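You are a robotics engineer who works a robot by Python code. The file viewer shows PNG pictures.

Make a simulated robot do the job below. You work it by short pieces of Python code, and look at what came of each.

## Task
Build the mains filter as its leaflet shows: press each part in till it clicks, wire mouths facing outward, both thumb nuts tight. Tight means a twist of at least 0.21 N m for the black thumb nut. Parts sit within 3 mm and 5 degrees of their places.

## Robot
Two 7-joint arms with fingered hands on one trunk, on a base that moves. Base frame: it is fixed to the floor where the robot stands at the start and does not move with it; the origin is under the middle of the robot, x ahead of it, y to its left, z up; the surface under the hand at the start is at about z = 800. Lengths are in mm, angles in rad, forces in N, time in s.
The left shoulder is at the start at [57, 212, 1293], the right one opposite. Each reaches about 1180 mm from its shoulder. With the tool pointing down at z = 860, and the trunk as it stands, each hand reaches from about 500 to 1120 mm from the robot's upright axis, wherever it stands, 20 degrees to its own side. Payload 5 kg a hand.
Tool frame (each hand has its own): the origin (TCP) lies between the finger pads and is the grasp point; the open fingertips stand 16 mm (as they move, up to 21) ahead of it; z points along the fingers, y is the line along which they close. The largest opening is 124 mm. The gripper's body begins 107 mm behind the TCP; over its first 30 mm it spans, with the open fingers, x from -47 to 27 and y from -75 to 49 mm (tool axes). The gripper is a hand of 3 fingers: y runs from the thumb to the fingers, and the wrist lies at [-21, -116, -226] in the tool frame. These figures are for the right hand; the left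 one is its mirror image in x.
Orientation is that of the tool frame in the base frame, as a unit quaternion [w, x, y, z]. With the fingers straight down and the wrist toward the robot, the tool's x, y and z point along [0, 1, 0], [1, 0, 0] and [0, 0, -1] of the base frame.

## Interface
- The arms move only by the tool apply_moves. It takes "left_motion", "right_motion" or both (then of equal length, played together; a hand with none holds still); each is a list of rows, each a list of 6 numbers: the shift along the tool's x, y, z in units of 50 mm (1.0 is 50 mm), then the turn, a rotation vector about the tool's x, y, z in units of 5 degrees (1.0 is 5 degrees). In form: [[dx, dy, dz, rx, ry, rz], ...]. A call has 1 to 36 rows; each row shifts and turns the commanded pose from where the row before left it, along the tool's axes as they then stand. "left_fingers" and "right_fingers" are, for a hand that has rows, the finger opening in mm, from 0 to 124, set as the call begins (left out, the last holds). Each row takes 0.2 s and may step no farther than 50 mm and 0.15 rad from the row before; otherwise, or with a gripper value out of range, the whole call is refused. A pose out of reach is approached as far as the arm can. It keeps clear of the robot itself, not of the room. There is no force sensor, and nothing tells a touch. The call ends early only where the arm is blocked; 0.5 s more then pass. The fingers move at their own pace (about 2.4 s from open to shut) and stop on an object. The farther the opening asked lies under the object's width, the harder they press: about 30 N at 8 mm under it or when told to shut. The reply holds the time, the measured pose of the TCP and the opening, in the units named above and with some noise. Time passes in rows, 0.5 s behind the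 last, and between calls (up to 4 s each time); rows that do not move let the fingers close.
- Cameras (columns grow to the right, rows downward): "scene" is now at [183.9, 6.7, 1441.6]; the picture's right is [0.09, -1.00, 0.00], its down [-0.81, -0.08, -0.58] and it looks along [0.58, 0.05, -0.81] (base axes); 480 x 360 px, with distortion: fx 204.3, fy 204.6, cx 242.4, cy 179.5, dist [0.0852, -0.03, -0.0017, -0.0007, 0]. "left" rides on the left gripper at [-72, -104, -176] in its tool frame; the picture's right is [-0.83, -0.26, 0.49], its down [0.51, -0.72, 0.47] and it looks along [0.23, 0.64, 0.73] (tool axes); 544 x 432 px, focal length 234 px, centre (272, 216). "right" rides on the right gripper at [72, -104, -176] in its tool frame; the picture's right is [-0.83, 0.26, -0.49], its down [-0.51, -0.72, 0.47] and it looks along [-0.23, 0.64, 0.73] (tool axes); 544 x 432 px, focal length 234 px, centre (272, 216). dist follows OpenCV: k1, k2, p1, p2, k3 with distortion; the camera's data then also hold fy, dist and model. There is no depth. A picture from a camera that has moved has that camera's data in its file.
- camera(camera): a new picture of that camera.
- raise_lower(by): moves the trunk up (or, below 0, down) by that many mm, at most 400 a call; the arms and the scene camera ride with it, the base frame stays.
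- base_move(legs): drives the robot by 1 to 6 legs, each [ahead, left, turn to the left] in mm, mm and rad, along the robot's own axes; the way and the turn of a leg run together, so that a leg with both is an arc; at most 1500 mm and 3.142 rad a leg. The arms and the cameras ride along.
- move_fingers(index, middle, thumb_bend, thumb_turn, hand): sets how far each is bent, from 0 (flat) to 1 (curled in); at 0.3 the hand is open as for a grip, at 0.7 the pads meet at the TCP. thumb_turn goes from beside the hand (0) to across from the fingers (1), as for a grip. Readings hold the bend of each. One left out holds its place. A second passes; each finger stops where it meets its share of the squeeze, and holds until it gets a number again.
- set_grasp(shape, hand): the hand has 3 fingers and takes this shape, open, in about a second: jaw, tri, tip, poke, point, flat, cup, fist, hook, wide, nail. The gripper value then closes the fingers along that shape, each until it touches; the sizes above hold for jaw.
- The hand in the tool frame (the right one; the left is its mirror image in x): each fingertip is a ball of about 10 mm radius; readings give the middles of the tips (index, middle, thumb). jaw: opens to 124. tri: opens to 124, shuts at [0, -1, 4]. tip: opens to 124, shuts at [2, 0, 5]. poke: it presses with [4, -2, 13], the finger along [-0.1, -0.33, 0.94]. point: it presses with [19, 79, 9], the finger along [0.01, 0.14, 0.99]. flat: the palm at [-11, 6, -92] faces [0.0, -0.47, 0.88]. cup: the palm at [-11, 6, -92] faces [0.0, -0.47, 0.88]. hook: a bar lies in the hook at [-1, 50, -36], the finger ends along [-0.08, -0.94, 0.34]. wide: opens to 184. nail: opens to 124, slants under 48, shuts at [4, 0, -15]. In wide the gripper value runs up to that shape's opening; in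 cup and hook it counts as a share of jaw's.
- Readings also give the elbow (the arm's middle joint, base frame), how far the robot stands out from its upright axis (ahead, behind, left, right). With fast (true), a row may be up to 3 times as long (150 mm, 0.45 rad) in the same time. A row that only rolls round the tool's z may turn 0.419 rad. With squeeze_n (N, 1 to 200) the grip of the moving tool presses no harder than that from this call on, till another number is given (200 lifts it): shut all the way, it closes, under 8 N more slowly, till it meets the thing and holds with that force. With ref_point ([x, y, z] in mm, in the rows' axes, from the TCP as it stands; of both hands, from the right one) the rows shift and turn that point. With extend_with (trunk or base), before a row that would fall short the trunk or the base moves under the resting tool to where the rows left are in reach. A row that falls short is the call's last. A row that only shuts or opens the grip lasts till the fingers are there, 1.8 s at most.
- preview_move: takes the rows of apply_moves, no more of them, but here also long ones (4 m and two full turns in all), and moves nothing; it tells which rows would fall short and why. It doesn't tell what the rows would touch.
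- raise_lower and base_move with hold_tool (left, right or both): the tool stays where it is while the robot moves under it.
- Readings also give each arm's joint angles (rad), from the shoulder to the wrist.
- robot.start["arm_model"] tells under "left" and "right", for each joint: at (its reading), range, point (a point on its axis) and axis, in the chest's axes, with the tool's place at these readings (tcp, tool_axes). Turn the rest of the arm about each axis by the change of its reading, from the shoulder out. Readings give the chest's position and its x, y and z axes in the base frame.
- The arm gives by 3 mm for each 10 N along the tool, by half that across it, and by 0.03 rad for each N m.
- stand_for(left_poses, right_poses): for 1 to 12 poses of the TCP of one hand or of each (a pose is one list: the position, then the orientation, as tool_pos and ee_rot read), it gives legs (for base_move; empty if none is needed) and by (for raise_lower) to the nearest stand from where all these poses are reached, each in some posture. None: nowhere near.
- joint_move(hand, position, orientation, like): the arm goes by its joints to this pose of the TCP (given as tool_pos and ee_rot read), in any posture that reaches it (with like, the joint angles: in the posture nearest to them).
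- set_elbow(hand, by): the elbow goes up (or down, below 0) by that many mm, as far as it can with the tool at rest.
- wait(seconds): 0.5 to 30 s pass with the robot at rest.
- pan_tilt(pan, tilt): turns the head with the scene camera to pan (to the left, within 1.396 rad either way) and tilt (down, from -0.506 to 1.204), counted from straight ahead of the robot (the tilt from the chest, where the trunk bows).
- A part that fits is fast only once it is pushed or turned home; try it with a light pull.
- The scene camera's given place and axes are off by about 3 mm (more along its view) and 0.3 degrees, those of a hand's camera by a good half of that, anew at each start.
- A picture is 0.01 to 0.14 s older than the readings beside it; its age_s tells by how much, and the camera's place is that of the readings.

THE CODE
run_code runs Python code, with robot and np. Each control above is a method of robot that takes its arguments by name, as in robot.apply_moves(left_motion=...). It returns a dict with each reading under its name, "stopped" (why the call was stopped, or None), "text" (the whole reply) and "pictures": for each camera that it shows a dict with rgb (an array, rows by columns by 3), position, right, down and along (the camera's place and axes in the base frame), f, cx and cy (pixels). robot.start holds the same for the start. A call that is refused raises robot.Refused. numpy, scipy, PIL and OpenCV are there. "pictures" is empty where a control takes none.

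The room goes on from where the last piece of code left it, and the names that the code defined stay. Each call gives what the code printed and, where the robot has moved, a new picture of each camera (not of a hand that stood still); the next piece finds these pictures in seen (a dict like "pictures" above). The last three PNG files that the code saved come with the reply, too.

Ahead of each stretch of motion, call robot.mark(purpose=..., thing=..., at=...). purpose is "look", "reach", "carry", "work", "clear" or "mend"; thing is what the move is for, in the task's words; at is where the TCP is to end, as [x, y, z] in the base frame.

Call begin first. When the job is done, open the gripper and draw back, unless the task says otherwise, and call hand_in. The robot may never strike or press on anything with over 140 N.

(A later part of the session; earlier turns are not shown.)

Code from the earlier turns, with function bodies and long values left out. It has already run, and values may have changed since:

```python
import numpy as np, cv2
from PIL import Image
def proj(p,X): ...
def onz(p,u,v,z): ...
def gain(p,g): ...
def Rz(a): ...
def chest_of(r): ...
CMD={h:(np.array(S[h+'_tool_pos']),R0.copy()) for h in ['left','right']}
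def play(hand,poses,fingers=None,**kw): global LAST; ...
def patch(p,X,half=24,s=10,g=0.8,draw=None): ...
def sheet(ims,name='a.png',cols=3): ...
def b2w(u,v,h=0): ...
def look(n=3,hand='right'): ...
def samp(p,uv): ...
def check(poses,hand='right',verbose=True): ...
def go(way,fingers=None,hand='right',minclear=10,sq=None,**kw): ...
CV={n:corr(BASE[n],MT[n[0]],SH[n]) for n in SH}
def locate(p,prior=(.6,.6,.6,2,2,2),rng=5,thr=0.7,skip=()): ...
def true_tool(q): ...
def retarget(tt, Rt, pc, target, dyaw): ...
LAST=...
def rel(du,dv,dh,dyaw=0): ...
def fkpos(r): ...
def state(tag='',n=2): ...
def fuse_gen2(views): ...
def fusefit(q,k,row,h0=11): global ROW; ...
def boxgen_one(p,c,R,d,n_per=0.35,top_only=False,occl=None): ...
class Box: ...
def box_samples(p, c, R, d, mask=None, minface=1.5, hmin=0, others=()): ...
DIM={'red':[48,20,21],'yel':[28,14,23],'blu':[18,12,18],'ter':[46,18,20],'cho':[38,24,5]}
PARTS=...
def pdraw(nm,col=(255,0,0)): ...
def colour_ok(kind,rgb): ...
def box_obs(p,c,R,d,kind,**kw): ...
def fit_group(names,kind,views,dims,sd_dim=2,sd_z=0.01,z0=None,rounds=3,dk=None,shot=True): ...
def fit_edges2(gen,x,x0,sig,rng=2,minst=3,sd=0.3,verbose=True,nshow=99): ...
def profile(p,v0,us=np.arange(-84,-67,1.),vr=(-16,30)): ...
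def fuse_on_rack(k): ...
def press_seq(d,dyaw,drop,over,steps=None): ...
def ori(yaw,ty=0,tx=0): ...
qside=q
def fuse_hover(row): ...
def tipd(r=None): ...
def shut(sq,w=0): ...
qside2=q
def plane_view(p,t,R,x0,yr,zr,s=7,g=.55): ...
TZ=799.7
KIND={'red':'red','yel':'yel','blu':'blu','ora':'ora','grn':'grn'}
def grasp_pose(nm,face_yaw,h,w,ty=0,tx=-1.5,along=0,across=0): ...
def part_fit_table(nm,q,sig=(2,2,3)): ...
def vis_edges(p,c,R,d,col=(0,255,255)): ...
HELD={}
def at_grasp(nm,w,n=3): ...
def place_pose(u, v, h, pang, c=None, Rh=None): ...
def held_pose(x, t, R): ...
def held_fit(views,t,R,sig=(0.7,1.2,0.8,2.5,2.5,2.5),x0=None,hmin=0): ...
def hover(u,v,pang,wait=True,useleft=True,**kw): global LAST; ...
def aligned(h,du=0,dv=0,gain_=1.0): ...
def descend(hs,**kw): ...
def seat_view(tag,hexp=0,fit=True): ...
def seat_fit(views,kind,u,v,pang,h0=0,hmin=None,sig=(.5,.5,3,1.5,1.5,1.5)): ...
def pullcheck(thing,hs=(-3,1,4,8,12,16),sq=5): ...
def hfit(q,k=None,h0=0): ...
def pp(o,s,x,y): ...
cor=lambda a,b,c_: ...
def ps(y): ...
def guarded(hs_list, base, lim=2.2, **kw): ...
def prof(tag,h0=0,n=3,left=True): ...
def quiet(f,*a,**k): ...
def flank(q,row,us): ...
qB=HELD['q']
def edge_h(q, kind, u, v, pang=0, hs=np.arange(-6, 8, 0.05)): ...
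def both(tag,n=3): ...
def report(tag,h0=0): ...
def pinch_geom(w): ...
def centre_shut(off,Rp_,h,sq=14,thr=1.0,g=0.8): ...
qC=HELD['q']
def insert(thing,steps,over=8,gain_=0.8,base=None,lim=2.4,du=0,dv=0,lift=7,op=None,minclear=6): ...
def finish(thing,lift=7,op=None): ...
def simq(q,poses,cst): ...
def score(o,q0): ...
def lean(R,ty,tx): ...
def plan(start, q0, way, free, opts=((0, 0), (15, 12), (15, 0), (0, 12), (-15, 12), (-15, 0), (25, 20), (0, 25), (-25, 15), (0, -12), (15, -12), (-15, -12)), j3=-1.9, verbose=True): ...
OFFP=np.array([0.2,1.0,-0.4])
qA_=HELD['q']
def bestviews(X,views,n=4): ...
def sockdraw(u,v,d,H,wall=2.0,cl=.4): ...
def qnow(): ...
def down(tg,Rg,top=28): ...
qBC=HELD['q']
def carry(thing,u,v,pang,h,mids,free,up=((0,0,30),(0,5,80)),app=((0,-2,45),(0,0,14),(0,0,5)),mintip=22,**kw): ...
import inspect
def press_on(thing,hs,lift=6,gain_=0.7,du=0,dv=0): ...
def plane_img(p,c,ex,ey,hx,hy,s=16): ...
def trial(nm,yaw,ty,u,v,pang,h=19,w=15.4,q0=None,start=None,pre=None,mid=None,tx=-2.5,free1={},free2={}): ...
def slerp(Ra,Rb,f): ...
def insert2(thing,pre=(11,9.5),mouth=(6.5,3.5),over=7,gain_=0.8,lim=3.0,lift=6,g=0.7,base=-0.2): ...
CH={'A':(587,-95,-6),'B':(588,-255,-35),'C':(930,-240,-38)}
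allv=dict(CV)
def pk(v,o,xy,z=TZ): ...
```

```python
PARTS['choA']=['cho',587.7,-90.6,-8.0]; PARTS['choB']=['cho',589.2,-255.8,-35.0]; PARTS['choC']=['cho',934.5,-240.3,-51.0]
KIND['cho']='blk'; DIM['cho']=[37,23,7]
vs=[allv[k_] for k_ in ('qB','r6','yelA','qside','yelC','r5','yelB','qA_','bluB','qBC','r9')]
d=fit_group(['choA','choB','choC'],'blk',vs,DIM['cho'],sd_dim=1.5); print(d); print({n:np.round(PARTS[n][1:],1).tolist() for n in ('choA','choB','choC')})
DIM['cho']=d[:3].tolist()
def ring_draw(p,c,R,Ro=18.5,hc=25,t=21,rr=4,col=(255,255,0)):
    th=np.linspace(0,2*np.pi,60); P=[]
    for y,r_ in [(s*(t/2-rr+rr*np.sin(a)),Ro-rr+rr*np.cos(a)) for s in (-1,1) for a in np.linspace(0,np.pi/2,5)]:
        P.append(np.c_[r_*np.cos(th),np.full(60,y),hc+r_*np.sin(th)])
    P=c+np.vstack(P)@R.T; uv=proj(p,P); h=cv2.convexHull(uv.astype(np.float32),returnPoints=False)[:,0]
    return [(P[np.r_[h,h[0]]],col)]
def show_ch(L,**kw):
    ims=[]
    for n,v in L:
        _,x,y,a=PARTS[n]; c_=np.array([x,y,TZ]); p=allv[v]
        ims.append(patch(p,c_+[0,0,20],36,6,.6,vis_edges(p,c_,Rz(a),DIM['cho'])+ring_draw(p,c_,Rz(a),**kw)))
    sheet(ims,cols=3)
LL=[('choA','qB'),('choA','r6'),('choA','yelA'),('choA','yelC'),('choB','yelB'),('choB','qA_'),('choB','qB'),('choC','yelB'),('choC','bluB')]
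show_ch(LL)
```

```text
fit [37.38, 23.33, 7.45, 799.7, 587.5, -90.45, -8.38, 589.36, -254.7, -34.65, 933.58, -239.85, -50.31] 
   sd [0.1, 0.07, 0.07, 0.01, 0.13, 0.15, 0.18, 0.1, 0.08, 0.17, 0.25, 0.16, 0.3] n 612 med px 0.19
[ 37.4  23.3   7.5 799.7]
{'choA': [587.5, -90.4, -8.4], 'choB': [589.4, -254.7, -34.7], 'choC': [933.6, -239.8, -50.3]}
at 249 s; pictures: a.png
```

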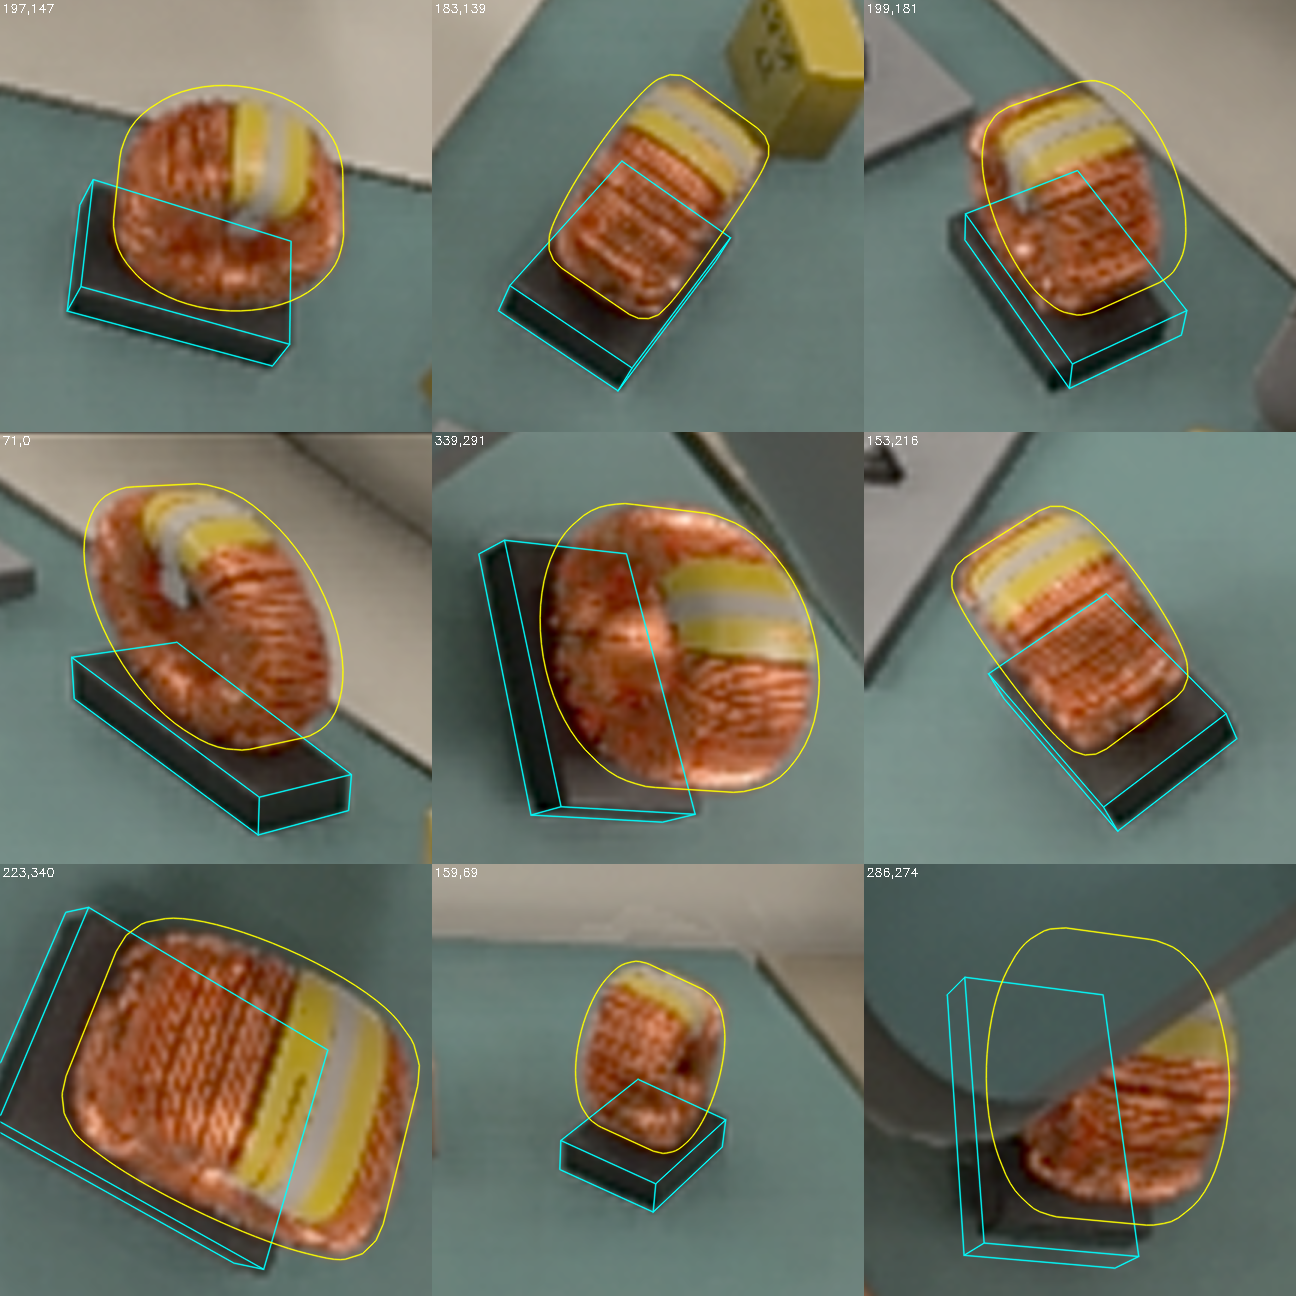

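```python
RING=dict(Ro=17.6,hc=25,t=20,rr=5.5)
def ring_sil(p,c,R,Ro,hc,t,rr,n=56):
    # outline points of a rounded disc (axis y), as support points in the directions round the line of sight
    e=R.T@(p['position']-c)-[0,0,hc]; D=np.linalg.norm(e); e=e/D; a=np.cross(e,[0,0,1.]); a/=np.linalg.norm(a); b=np.cross(e,a)
    th=np.linspace(0,2*np.pi,400,endpoint=False); N=np.cos(th)[:,None]*a+np.sin(th)[:,None]*b
    def sup(N):
        rad=N*[1,0,1]; rad=rad/np.linalg.norm(rad,axis=1)[:,None]
        return rad*(Ro-rr)+np.sign(N[:,1:2])*[0,t/2-rr,0]+N*rr
    for i in range(2):
        P=sup(N); k=(N*(e*D-P)).sum(1)/((e*D-P)@e); N=N-k[:,None]*e; N/=np.linalg.norm(N,axis=1)[:,None]
    P=sup(N); P=np.vstack([P,P[:1]]); s=np.r_[0,np.cumsum(np.linalg.norm(np.cross(np.diff(P,axis=0),e),axis=1))]
    ss=np.linspace(0,s[-1],n,endpoint=False); Q=np.stack([np.interp(ss,s,P[:,i]) for i in range(3)],1); Q2=np.stack([np.interp(ss+.05,s,P[:,i]) for i in range(3)],1)
    T=Q2-Q; T/=np.linalg.norm(T,axis=1)[:,None]; return Q+[0,0,hc],T
def ring_ok(p,c,R,Q,hc):
    uv=proj(p,c+Q@R.T); cc=proj(p,c+R[:,2]*hc)[0]; dv=cc-uv; dv/=np.linalg.norm(dv,axis=1)[:,None]
    def cu(rgb): return (rgb[...,0]-rgb[...,2])/(rgb.sum(-1)+8)>0.17
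    return cu(samp(p,(uv+dv*2.2)[None])[0])&~cu(samp(p,(uv-dv*2.8)[None])[0])&(Q[:,2]>10)
if 'box_obs0' not in globals(): box_obs0=box_obs; vis_edges0=vis_edges
def box_obs(p,c,R,d,kind,**kw):
    if kind!='blk' or len(d)!=3 or abs(d[0]-37.4)>1.5: return box_obs0(p,c,R,d,kind,**kw)
    U,T=box_obs0(p,c,R,d,kind,**kw); Q,TQ=ring_sil(p,c,R,**RING); ok=ring_ok(p,c,R,Q,RING['hc'])
    return np.vstack([np.reshape(U,(-1,3)),Q[ok]/np.array(d)]),np.vstack([np.reshape(T,(-1,3)),TQ[ok]])
def vis_edges(p,c,R,d,col=(0,255,255)):
    o=vis_edges0(p,c,R,d,col)
    if abs(d[0]-37.4)<1.5: Q,_=ring_sil(p,c,R,**RING); o=o+[(c+np.vstack([Q,Q[:1]])@R.T,col)]
    return o
L2=[('choA','qB'),('choA','r6'),('choA','r5'),('choA','yelC'),('choA','qside'),('choB','yelB'),('choB','qA_'),('choB','qB'),('choC','yelB')]
x=np.array([RING[k_] for k_ in ('Ro','hc','t','rr')],float); x0=x.copy()
for rd in range(3):
    OB=[]
    for n,v in L2:
        _,px,py,a=PARTS[n]; c_=np.array([px,py,TZ]); Q,T=ring_sil(allv[v],c_,Rz(a),*x); OB.append((allv[v],c_,Rz(a),ring_ok(allv[v],c_,Rz(a),Q,x[1])))
    def gen(y):
        o=[]
        for p,c_,R_,ok in OB:
            Q,T=ring_sil(p,c_,R_,*y); o.append((p,c_+Q[ok]@R_.T,T[ok]@R_.T,None))
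        return o
    x=fit_edges2(gen,x,x0,[2,2,2,2],rng=(2,1.5,1.2)[rd],verbose=rd==2)
RING=dict(zip(('Ro','hc','t','rr'),x.tolist())); print(RING)
ims=[]
for n,v in L2:
    _,px,py,a=PARTS[n]; c_=np.array([px,py,TZ]); p=allv[v]; ims.append(patch(p,c_+[0,0,20],36,6,.6,vis_edges(p,c_,Rz(a),DIM['cho'])))
sheet(ims,cols=3)
Image.fromarray(gain(CV['yelC'],.7)['rgb'][0:130,60:300].astype(np.uint8)).resize((1200,650),Image.BICUBIC).save('b.png')
```

```text
fit [17.93, 25.03, 19.71, 5.71] 
   sd [0.05, 0.06, 0.12, 0.2] n 388 med px 0.37
{'Ro': 17.92911074366567, 'hc': 25.031513145433774, 't': 19.708601178269607, 'rr': 5.710936769807764}
at 249 s; pictures: a.png, b.png
```

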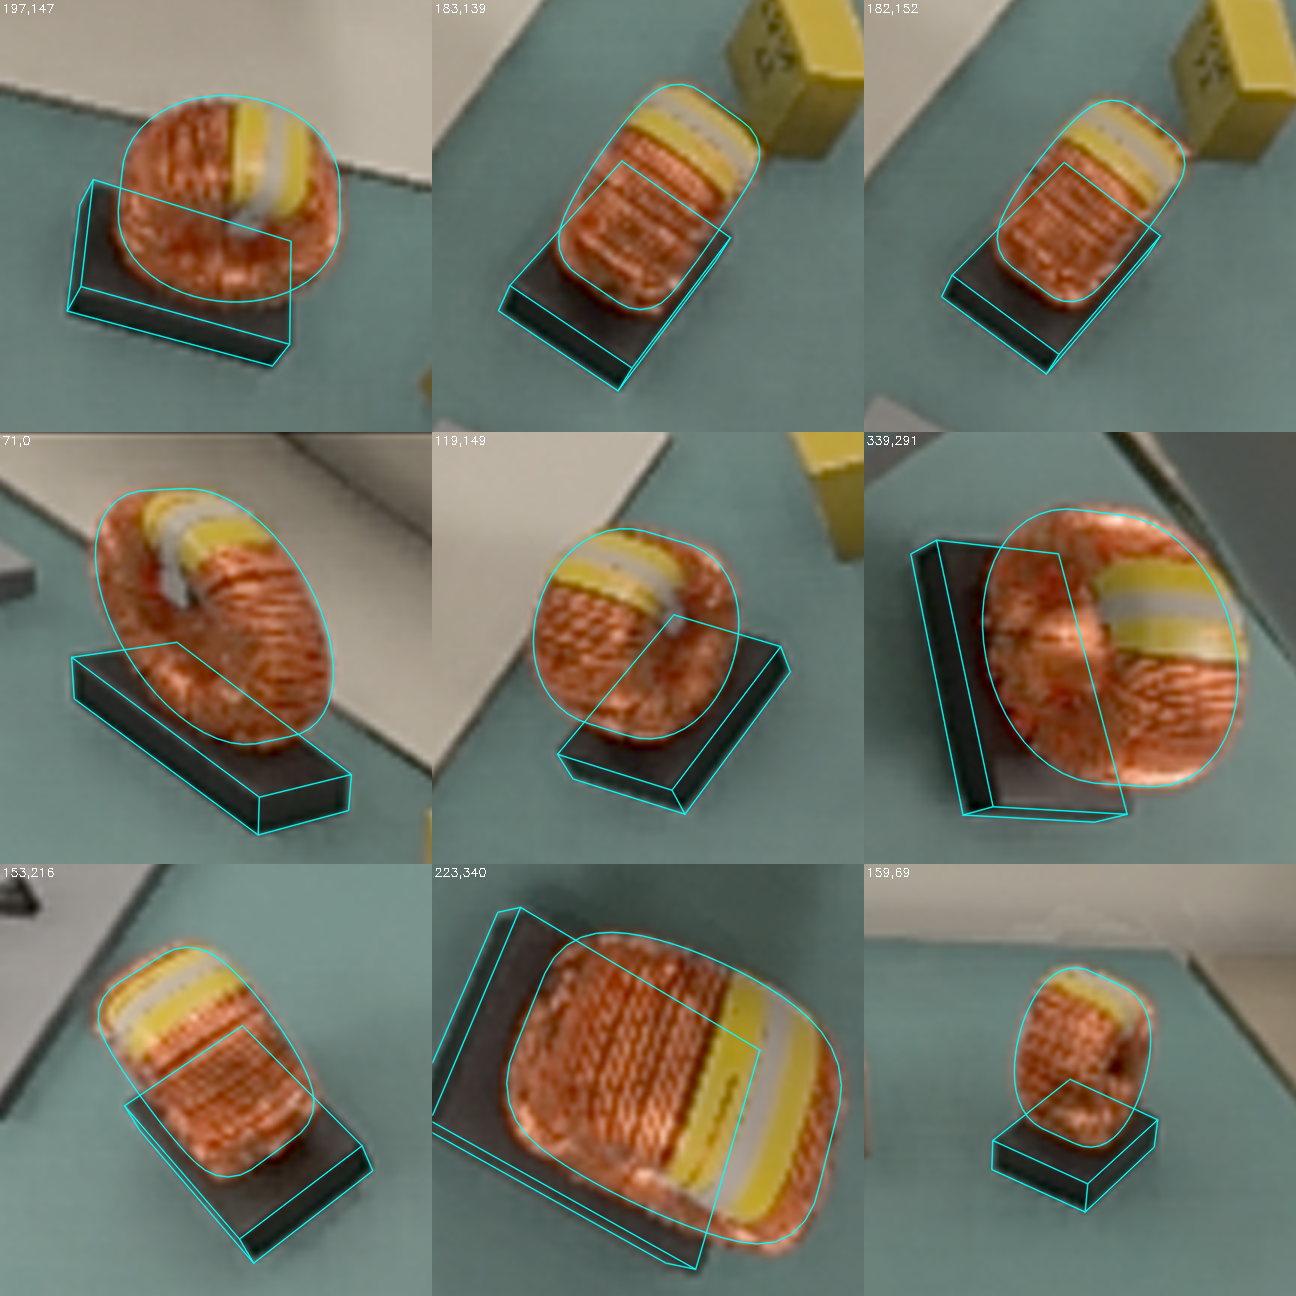

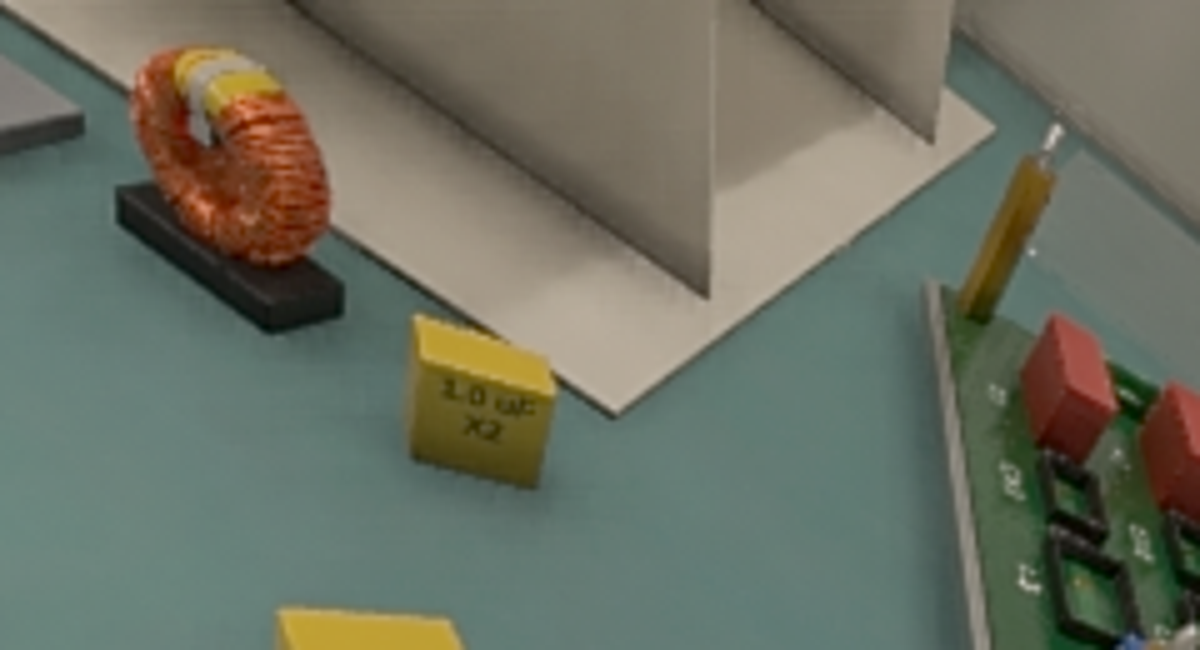

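```python
p=CV['yelC']; print('gusset tip',onz(p,201.4,59.2,802),'plate corner',onz(p,183,82.6,800),'gusset root',onz(p,117,0,802))
c,Rg0=CMD['right']; cst=chest_of(LAST)
for ty in (0,8):
    trial('choC',39.7,ty,28,52,0,h=35.5,w=20,q0=qnow(),start=CMD['right'],pre=lambda tg,Rg:[(c+[0,0,20],Rg0),(c+[8,-6,70],Rg0),(np.array([880,-150,925.]),slerp(Rg0,Rg,.6))],mid=lambda tg,Rg,T:[(np.array([905,-100,935.]),slerp(Rg,T[1],.5))],free1={2:1},free2={2:1})
T1=(b2w(28,52,40),ori(17,0,-2.5)); q1=np.array([1.57,0.23,-1.96,1.4,0.64,-0.98,1.6])
for nm,yaw in (('choB',55.3),('choA',81.6)):
  for v in (0,-52):
    for ty in (0,10,20):
        print(v,end=' ')
        trial(nm,yaw,ty,28,v,0,h=35.5,w=20,q0=q1,start=T1,pre=lambda tg,Rg:[(T1[0]+[0,0,20],T1[1]),(T1[0]+[0,-6,65],T1[1]),(np.array([800,-130,925.]),slerp(T1[1],Rg,.45)),(tg+[70,-25,75],slerp(T1[1],Rg,.85))],mid=lambda tg,Rg,T:[(np.array([720,-150,930.]),slerp(Rg,T[1],.3)),(np.array([810,-90,935.]),slerp(Rg,T[1],.75))],free1={2:1,3:.6},free2={2:1,3:1})
```

```text
gusset tip [654.6  30.9 802. ] plate corner [663.8 -52.3 800. ] gusset root [524.3  30.2 802. ]
choC yaw 39.7 ty 0 | reach 12 [48.2  0.4  0.1  0.4] end clear 48 [ 1.7  0.8 -2.2  1.6  0.7 -0.4  1.1] | carry 11 [52.8  0.4  0.1  0.4] end clear 81 [ 1.6  0.3 -2.   1.5  0.7 -0.9  1.6] True
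choC yaw 39.7 ty 8 | reach 12 [40.7  0.3  0.1  0.2] end clear 41 [ 1.8  0.8 -2.2  1.5  1.  -0.2  1. ] | carry 11 [45.6  0.2  0.1  0.2] end clear 79 [ 1.6  0.4 -2.   1.5  0.6 -0.8  1.6] True
0 choB yaw 55.3 ty 0 | reach 15 [61.3  0.1  0.1  0.7] end clear 102 [ 1.6  1.1 -2.2  2.3  0.1 -0.7  1.3] | carry 14 [43.4  0.1  0.1  0.7] end clear 56 [ 1.6  0.4 -2.   1.6  0.6 -1.   1.6] True
0 choB yaw 55.3 ty 10 | reach 15 [70.8  0.2  0.1  0.5] end clear 94 [ 1.5  1.1 -2.2  2.3  0.3 -0.5  1.2] | carry 14 [71.7  0.1  0.1  0.5] end clear 72 [ 1.6  0.5 -1.9  1.7  0.5 -0.9  1.7] True
0 choB yaw 55.3 ty 20 | reach 15 [80.3  0.3  0.2  0.3] end clear 80 [ 1.5  1.2 -2.1  2.2  0.6 -0.3  0.9] | carry 14 [93.2  0.2  0.1  0.3] end clear 94 [ 1.4  0.6 -1.7  1.7  0.5 -0.8  1.6] True
-52 choB yaw 55.3 ty 0 | reach 15 [61.3  0.1  0.1  0.7] end clear 102 [ 1.6  1.1 -2.2  2.3  0.1 -0.7  1.3] | carry 13 [9.6 0.1 0.1 0.7] end clear 10 [ 1.6  0.4 -2.   1.8  0.5 -1.1  1.7] True
-52 choB yaw 55.3 ty 10 | reach 15 [70.8  0.2  0.1  0.5] end clear 94 [ 1.5  1.1 -2.2  2.3  0.3 -0.5  1.2] | carry 13 [36.1  0.1  0.1  0.5] end clear 36 [ 1.5  0.5 -1.9  1.8  0.5 -1.   1.8] True
-52 choB yaw 55.3 ty 20 | reach 15 [80.3  0.3  0.2  0.3] end clear 80 [ 1.5  1.2 -2.1  2.2  0.6 -0.3  0.9] | carry 13 [51.5  0.2  0.1  0.3] end clear 57 [ 1.4  0.6 -1.7  1.8  0.4 -0.8  1.7] True
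0 choA yaw 81.6 ty 0 | reach 14 [9.2 0.3 0.1 0.5] end clear 17 [ 1.6  0.7 -2.2  2.2  0.4 -0.5  1. ] | carry 14 [4.1 0.3 0.1 0.5] end clear 56 [ 1.6  0.4 -2.   1.6  0.6 -1.   1.6] True
0 choA yaw 81.6 ty 10 | reach 14 [24.4  0.3  0.1  0.3] end clear 33 [ 1.7  0.7 -2.2  2.1  0.7 -0.3  0.8] | carry 14 [18.5  0.3  0.1  0.3] end clear 72 [ 1.5  0.5 -1.9  1.7  0.5 -0.9  1.7] True
0 choA yaw 81.6 ty 20 | reach 14 [40.3  0.5  0.2  0.3] end clear 49 [ 1.6  0.7 -2.1  2.   1.4 -0.3  0.1] | carry 15 [30.2  0.4  0.2  0.3] end clear 94 [ 1.5  0.5 -1.8  1.7  0.5 -0.7  1.7] True
-52 choA yaw 81.6 ty 0 | reach 14 [9.2 0.3 0.1 0.5] end clear 17 [ 1.6  0.7 -2.2  2.2  0.4 -0.5  1. ] | carry 15 [7.4 0.3 0.2 0.2] end clear 10 [ 1.4  0.5 -1.7  1.8  0.5 -1.2  1.5] True
-52 choA yaw 81.6 ty 10 | reach 14 [24.4  0.3  0.1  0.3] end clear 33 [ 1.7  0.7 -2.2  2.1  0.7 -0.3  0.8] | carry 14 [16.   0.3  0.2  0.3] end clear 36 [ 1.5  0.5 -1.9  1.8  0.5 -1.   1.7] True
-52 choA yaw 81.6 ty 20 | reach 14 [40.3  0.5  0.2  0.3] end clear 49 [ 1.6  0.7 -2.1  2.   1.4 -0.3  0.1] | carry 15 [30.2  0.4  0.2  0.3] end clear 57 [ 1.4  0.6 -1.8  1.8  0.4 -0.8  1.8] True
at 249 s; pictures: none, as the robot has not moved
```

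```python
tg,Rg,P=grasp_pose('choC',39.7,34.5,20,0,-2.5); tg=tg-OFFP
way=[(c+[0,0,6],Rg0),(c+[0,0,20],Rg0),(c+[8,-6,70],Rg0),(np.array([885,-150,925.]),slerp(Rg0,Rg,.7))]+down(tg,Rg,top=45)
w,q_=plan(CMD['right'],qnow(),way,{3:1})
robot.mark(purpose='reach',thing='first choke',at=tg.tolist())
r=go(w,fingers=29,sq=12)
def at_grasp(nm,w,n=3):
    p=look(n); q=locate(p,rng=6); t,R=true_tool(q); c,Rp_=part_fit_table(nm,q); k_=PARTS[nm][0]; m,dy=pinch_geom(w)
    off=Rp_.T@(t+R@m-c); print('pinch middle in the part frame',off,'true-cmd',t-CMD['right'][0],'tips',round(tipd(),1))
    HELD.update(nm=nm,kind=k_,c=R.T@(c-t),R=R.T@Rp_,m=m,q=q)
    cc=c+[0,0,20 if k_=='cho' else DIM[k_][2]/2]; sheet([patch(q,cc,42,8,.6,vis_edges(q,c,Rp_,DIM[k_])),patch(q,cc,42,8,.6)],cols=2); return off,Rp_
off,Rp_=at_grasp('choC',20)
```

```text
lean (0, 0) clear 48 margin 0.40 maxstep 0.11 min|j6| 0.42 [1.71, 0.77, -2.15, 1.59, 0.74, -0.42, 1.08] ok True
clear min 20 at row 0/12 sphere 8; joint margin 0.40; end q [1.71, 0.77, -2.15, 1.59, 0.74, -0.42, 1.08] elbow [ 640. -627. 1318.]
t=252.3 stopped=None
 right pos [936.4, -239.2, 841.3] gap 27.5 shape tip tips [[1.2, 24.1, 4.5], [-13.5, -4.8, -57.0], [0.6, -24.5, 3.7]]
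   q [1.71, 0.771, -2.145, 1.588, 0.754, -0.419, 1.066] elbow [638.8, -624.7, 1320.9]
   err ([1.71, 2.44, 2.67], [0.18, 0.18, 0.02]) clear 48 chest [156.0, -193.2, 1364.2]
locate right 7 labels, shot [1.1 1.2 1.5 2.8 1.1 1.1] rms px 0.08
fit [933.79, -239.77, -48.51] 
   sd [0.09, 0.09, 0.56] n 63 med px 0.27
pinch middle in the part frame [-0.6  1.9 37.1] true-cmd [1.4 2.8 2.2] tips 48.6
at 252 s; pictures: scene, right, a.png
```

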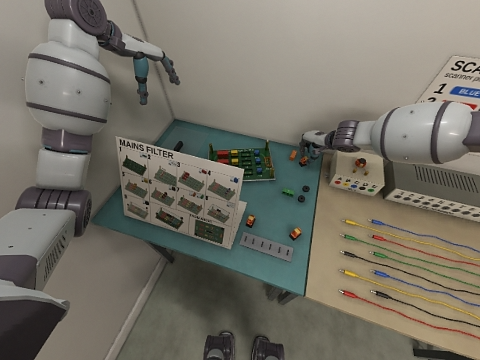

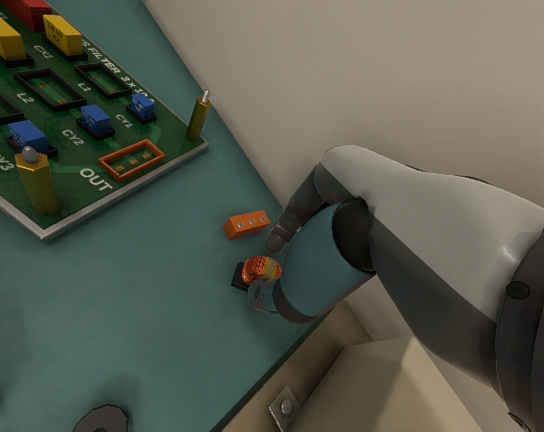

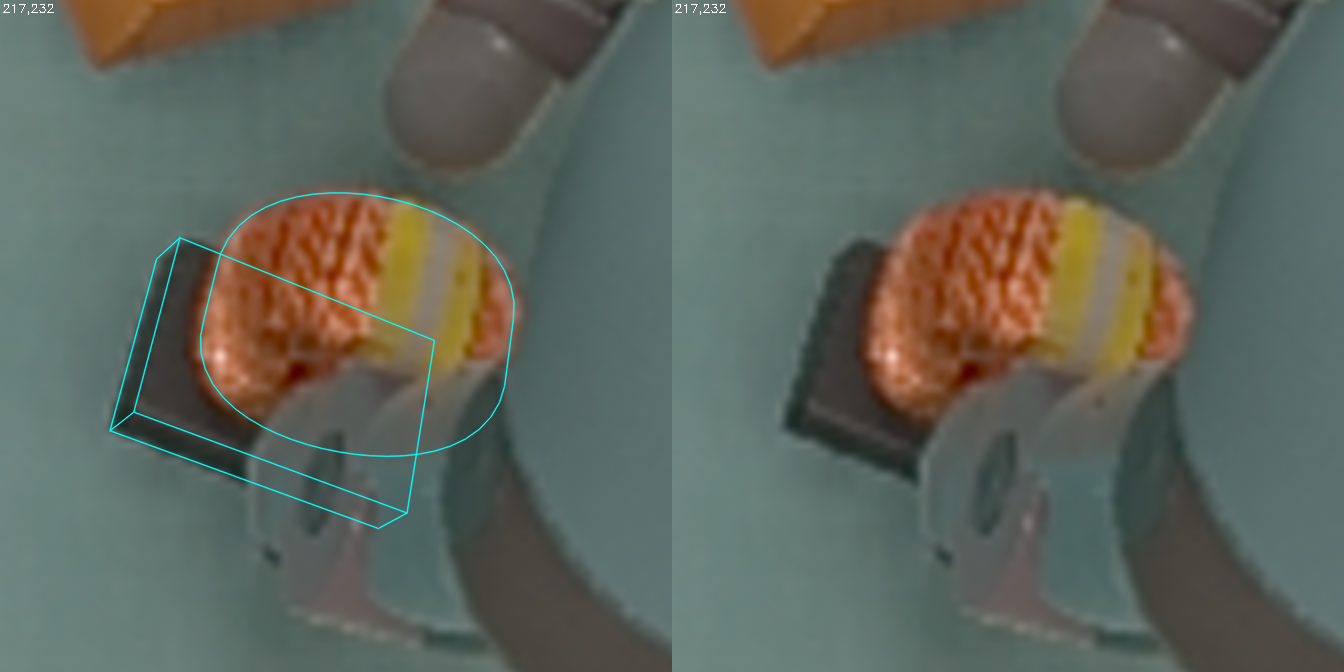

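```python
CV['choC']=HELD['q']
def midh(): return 16 if HELD['kind']=='cho' else DIM[HELD['kind']][2]/2
src=inspect.getsource(hover).replace("cc=c+[0,0,d[2]/2]","cc=c+[0,0,midh()]").replace("cc,24,14","cc,28,12"); exec(src)
src=inspect.getsource(finish).replace("cc=c0+[0,0,d[2]/2]","cc=c0+[0,0,midh()]").replace("cc,24,14","cc,28,12"); exec(src)
def report(tag,h0=0):
    q,k,t,R=both(tag); u,v=HELD['uv']; x=quiet(seat_fit,[q,k],HELD['kind'],u,v,HELD['pang'],h0,sig=(.5,.5,4,1.2,1.2,1.5))
    print('    free fit',x.round(2).tolist()); return q,k,x
r=centre_shut(off,Rp_,33.8,sq=14,thr=1.0)
T=place_pose(28,52,11.5,0); Rg=CMD['right'][1]
q,k=carry('first choke',28,52,0,11.5,[(np.array([900,-110,935.]),slerp(Rg,T[1],.55))],{2:1},up=((0,0,25),(-3,10,80)),app=((-2,-14,62),(0,0,22),(0,0,6)),mintip=30)
```

```text
shut [32.3 31.9] gap 14.9 [[2.6, 15.8, 5.5], [0.1, -15.9, 2.7]] t 254.8
lean (0, 0) clear 56 margin 0.39 maxstep 0.12 min|j6| 0.42 [1.64, 0.32, -1.98, 1.49, 0.67, -0.97, 1.59] ok True
clear min 49 at row 0/11 sphere 12; joint margin 0.39; end q [1.64, 0.32, -1.98, 1.49, 0.67, -0.97, 1.59] elbow [ 692. -420. 1282.]
t=257.5 stopped=None
 right pos [897.2, 21.2, 865.4] gap 15.0 shape tip tips [[2.6, 15.8, 5.5], [-13.2, -3.0, -70.9], [0.1, -15.9, 2.7]]
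   q [1.646, 0.319, -1.986, 1.499, 0.675, -0.972, 1.606] elbow [696.1, -416.3, 1286.9]
   err ([-1.17, 0.98, 1.53], [0.14, 0.0, -0.06]) clear 82 chest [156.3, -193.5, 1363.9]
locate right 11 labels, shot [-0.5  2.1 -0.2  2.   0.1 -1.2] rms px 0.07
 cmd h 50.9 vis-cmd(uvh) [-3.35, -0.22, 0.23] fk-cmd [-2.58, -2.37, -0.02] gap 15.0 [[2.6, 15.8, 5.5], [0.1, -15.9, 2.7]]
locate left 15 labels, shot [-0.2 -0.3 -0.1 -0.6  0.7 -0.6] rms px 0.05
fit [-0.96, 2.01, 5.31, -6.22, -0.78, 0.32] 
   sd [0.22, 0.28, 0.41, 0.35, 0.41, 0.48] n 142 med px 0.29
foot [-1.95, -2.67, 18.19] tilt u,v,yaw [-6.1, -0.59, 0.25]
at 258 s; pictures: scene, right, a.png
```

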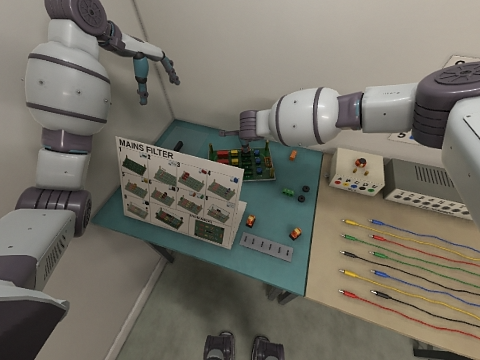

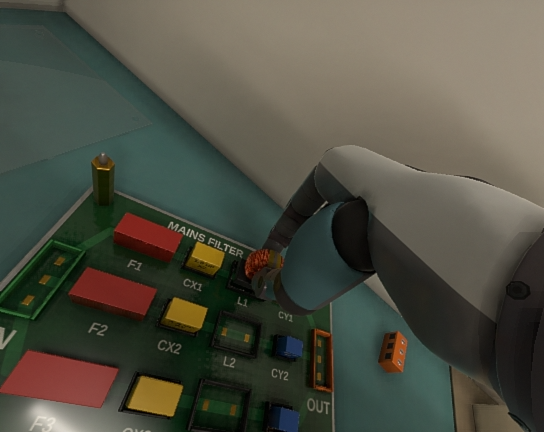

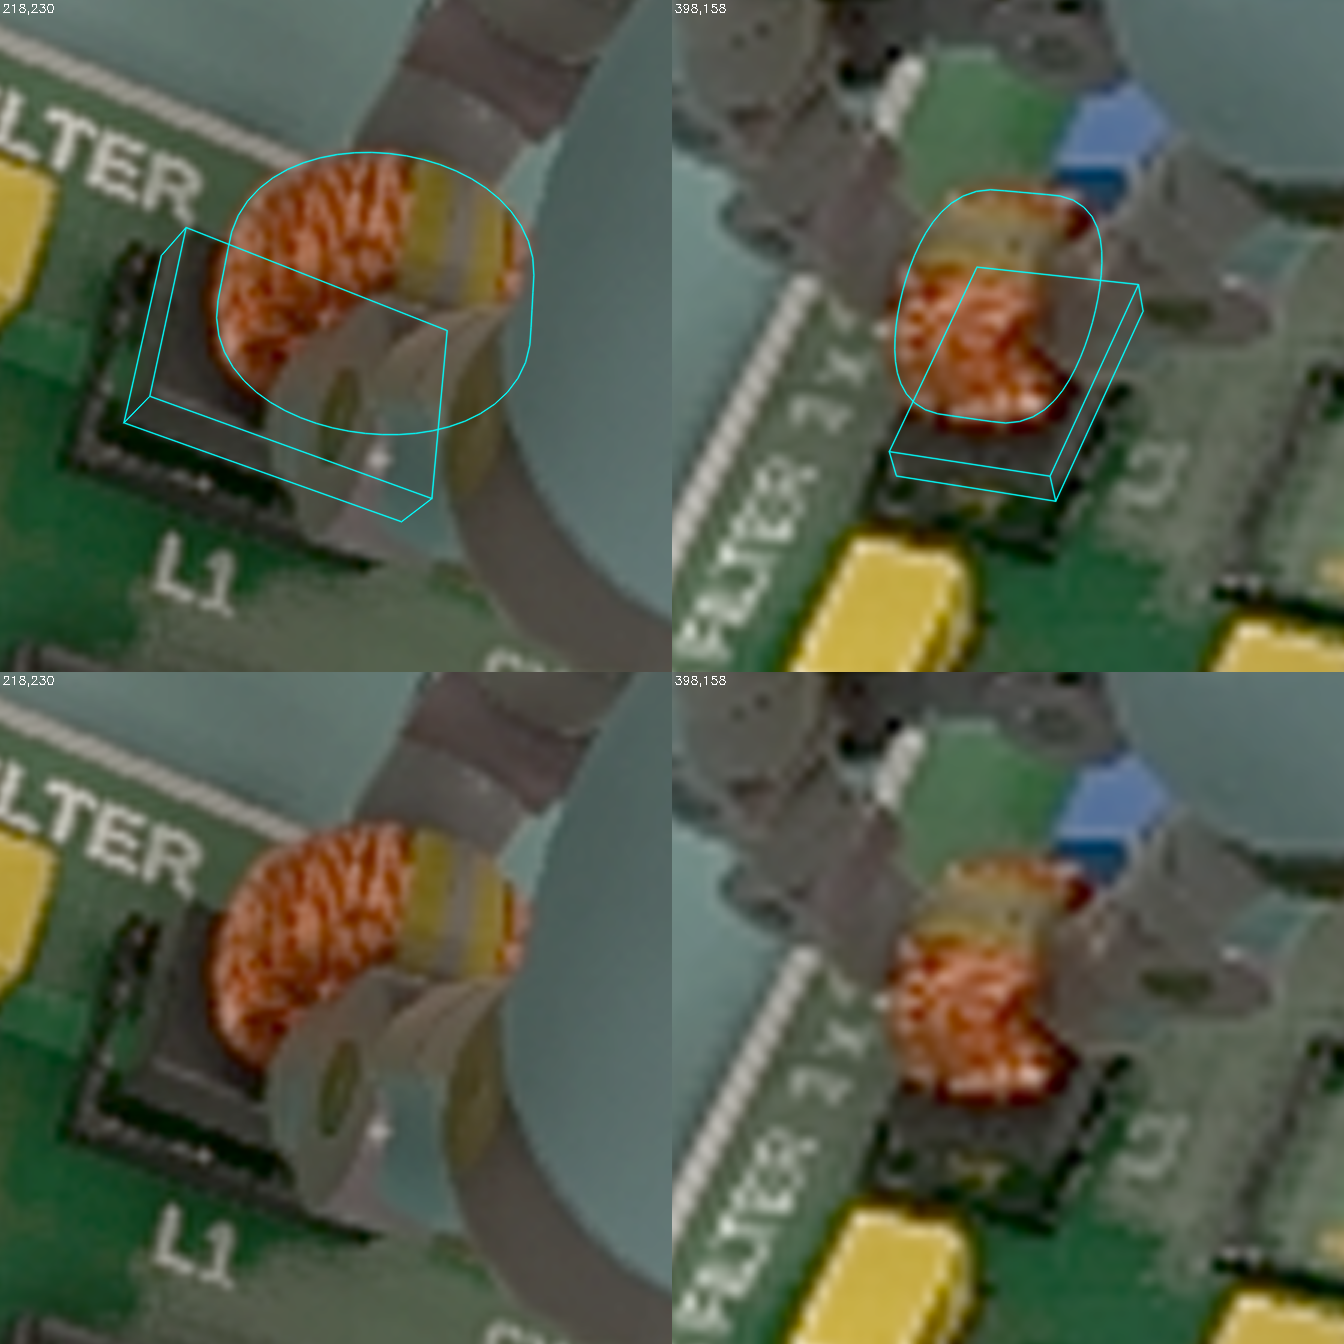

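```python
x_=HELD['x']
q,k=hover(28,52,0,wait=False,sig=(3,3,8,8,8,5),x0=x_)
t,R=HELD['t'],HELD['Rt']; tips=np.array(LAST['right_fingertips'])[::2]; print('tips in part frame',((t+tips@R.T-HELD['cw'])@HELD['Rw']).round(1))
```

```text
locate right 11 labels, shot [-0.5  2.1 -0.2  2.   0.1 -1.3] rms px 0.07
 cmd h 50.9 vis-cmd(uvh) [-3.35, -0.22, 0.23] fk-cmd [-2.58, -2.37, -0.02] gap 15.0 [[2.6, 15.8, 5.5], [0.1, -15.9, 2.7]]
locate left 15 labels, shot [-0.2 -0.3 -0.1 -0.6  0.7 -0.6] rms px 0.05
fit [-0.79, 2.36, 4.8, -6.37, -0.78, 0.78] 
   sd [0.22, 0.25, 0.38, 0.36, 0.42, 0.46] n 144 med px 0.3
foot [-1.76, -2.4, 17.69] tilt u,v,yaw [-6.25, -0.59, 0.71]
tips in part frame [[  1.5  15.2  30.5]
 [ -0.1 -16.6  28.3]]
at 258 s; pictures: a.png
```

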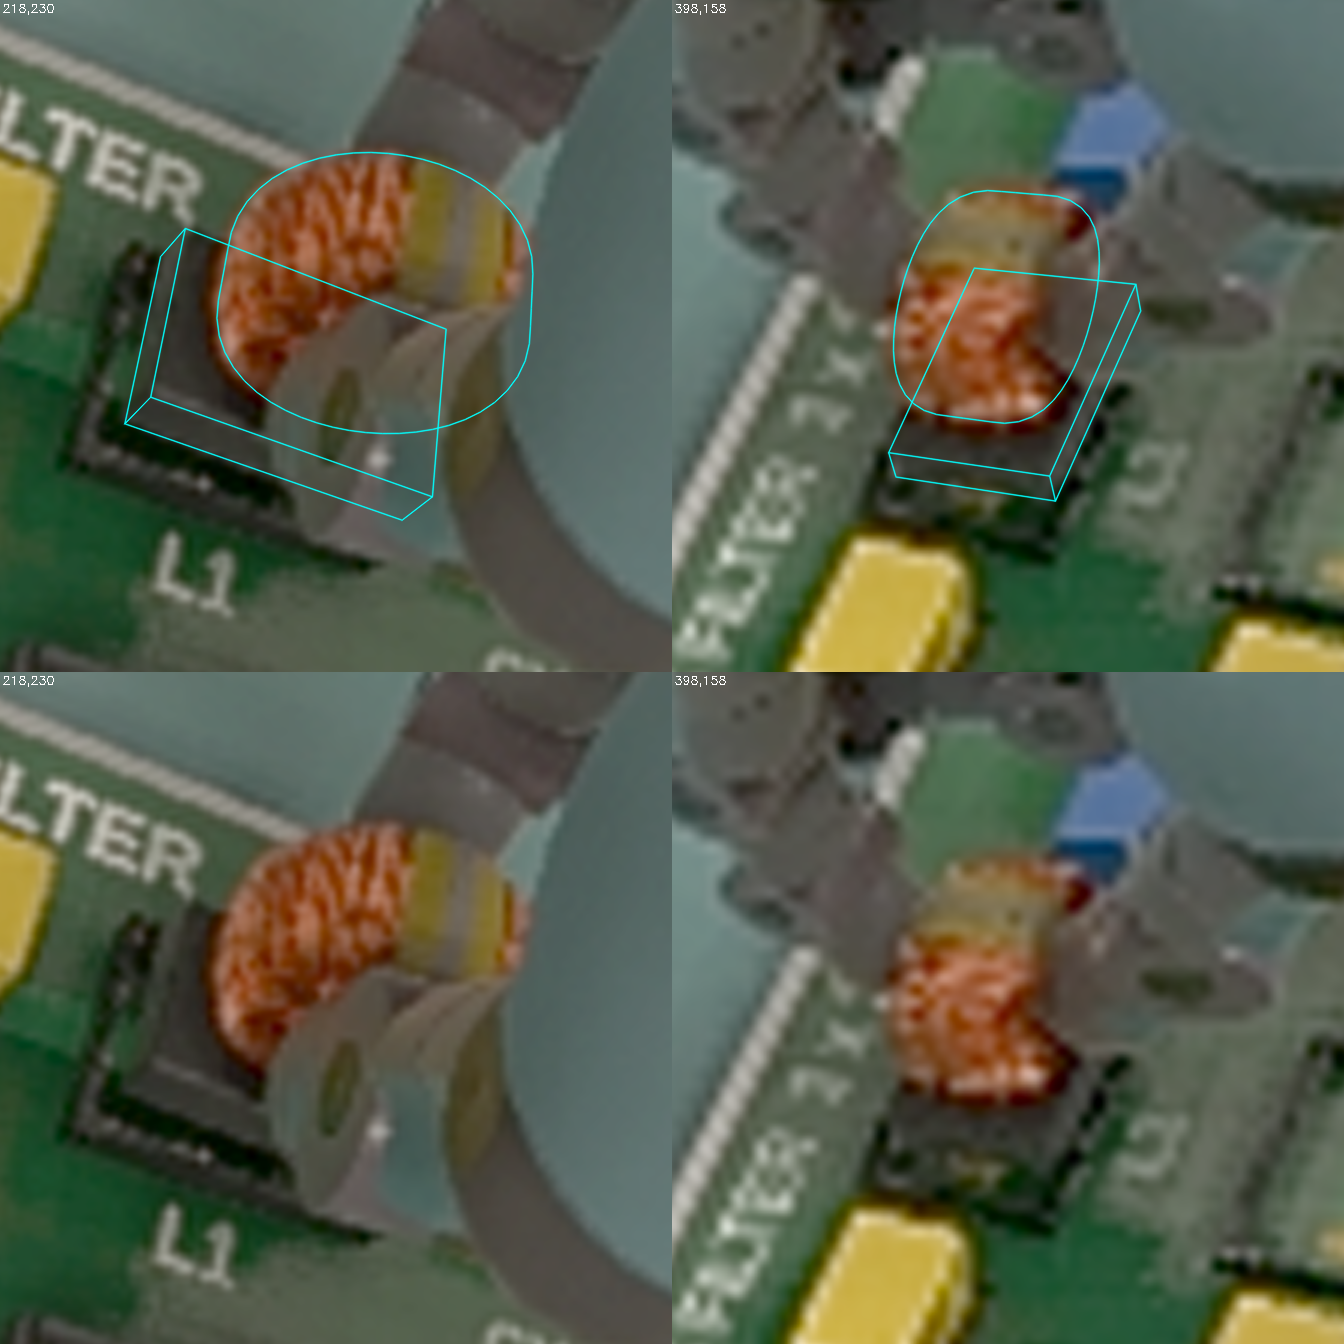

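```python
HELD['cmd']=CMD['right']
robot.mark(purpose='carry',thing='first choke',at=aligned(0,gain_=.9)[0].tolist())
ps=[aligned(14.5,gain_=.55),aligned(11.5,gain_=.9),aligned(10,gain_=.9)]; print(check(ps))
play('right',ps)
q,k=hover(28,52,0,wait=False,sig=(3,3,8,8,8,5),x0=HELD['x'])
```

```text
clear min 82 at row 0/3 sphere 16; joint margin 0.57; end q [1.61, 0.34, -1.99, 1.53, 0.5, -0.99, 1.73] elbow [ 690. -429. 1270.]
82.19440471410496
locate right 10 labels, shot [-0.8  2.3 -0.5 -0.8  1.2  1.9] rms px 0.1
 cmd h 43.2 vis-cmd(uvh) [-4.08, 0.48, -0.32] fk-cmd [-1.23, 0.05, 0.69] gap 15.0 [[2.6, 15.8, 5.5], [0.1, -15.9, 2.7]]
locate left 15 labels, shot [ 0.   0.8  0.4  0.2 -0.3 -0.6] rms px 0.05
fit [-1.04, 2.47, 4.89, -7.22, -1.95, 0.6] 
   sd [0.21, 0.17, 0.29, 0.33, 0.46, 0.45] n 150 med px 0.25
foot [-0.19, 0.16, 9.58] tilt u,v,yaw [-1.67, -1.38, 0.17]
at 259 s; pictures: scene, right, a.png
```

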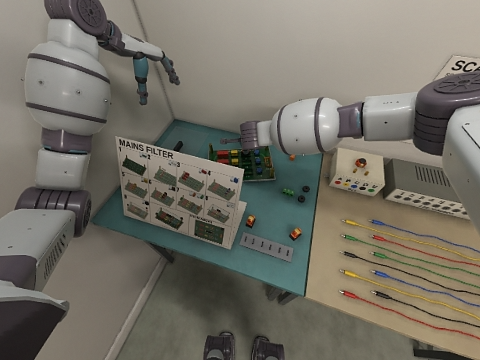

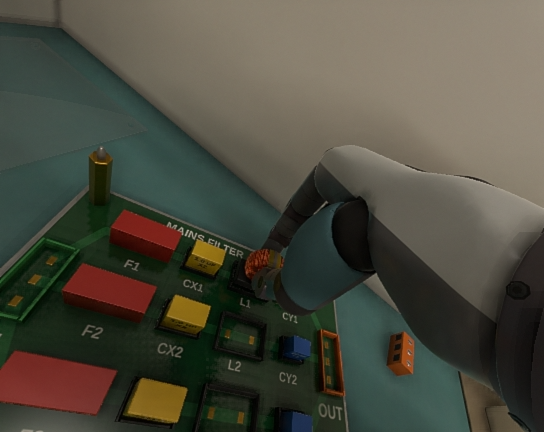

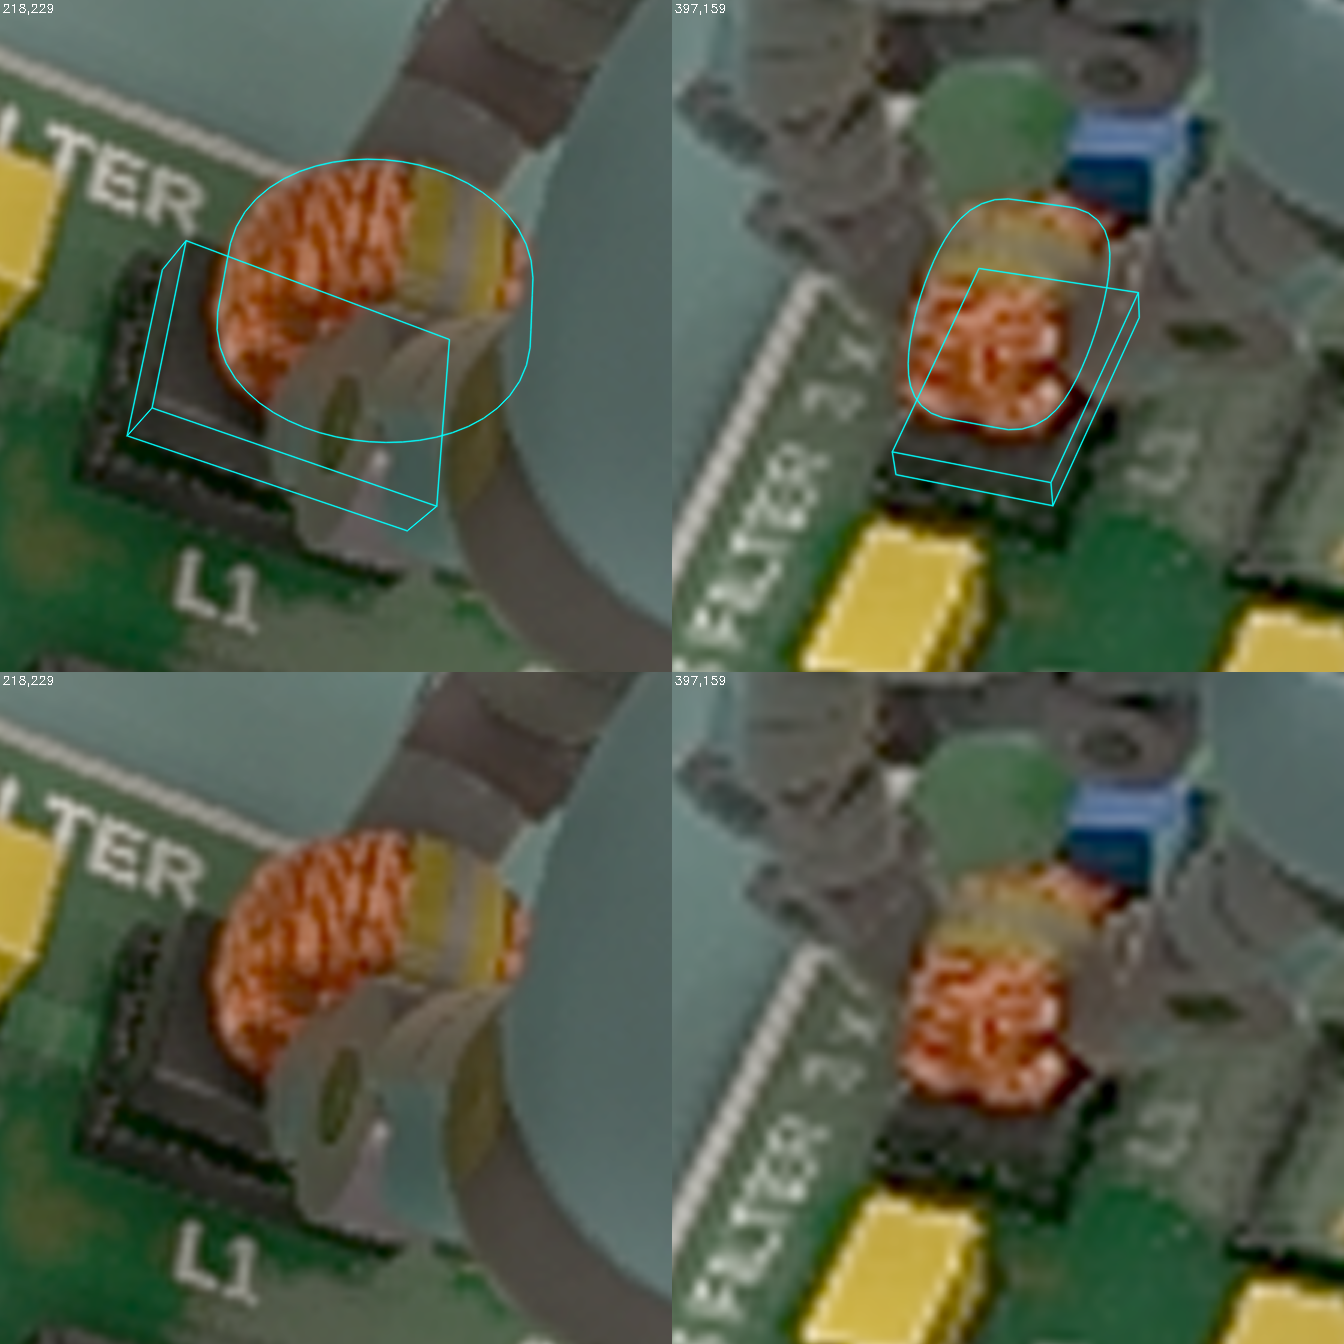

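```python
print(insert2('choke in L1',pre=(),gain_=0.6,base=-0.3,lift=5))
```

```text
clear min 81 at row 0/3 sphere 8; joint margin 0.57; end q [1.59, 0.34, -2.0, 1.52, 0.45, -0.97, 1.77] elbow [ 688. -430. 1257.]
locate right 11 labels, shot [-0.5  2.6 -0.1  0.6  0.9 -0.7] rms px 0.14
h 3.5 cmd h 37.1 vis-cmd(uvh) [-4.05, 0.13, 0.97] fk-cmd [-1.76, -1.32, 1.03] gap 15.4 [[2.6, 15.8, 5.5], [0.6, -15.0, 1.6]]
   lag 1.3 foot by hand [ 0.  -0.3  4.8]
locate right 10 labels, shot [-1.5  1.9  4.5  1.   1.6 -1.5] rms px 0.11
pressed cmd h 26.6 vis-cmd(uvh) [-4.71, -0.76, 9.22] fk-cmd [-1.8, 0.79, 9.9] gap 15.4 [[2.9, 17.3, 5.3], [0.2, -11.5, 1.7]]
    free fit [0.13, 2.15, 3.76, 0.07, 0.43, 9.46]
NOT HOME
False
at 261 s; pictures: scene, right
```

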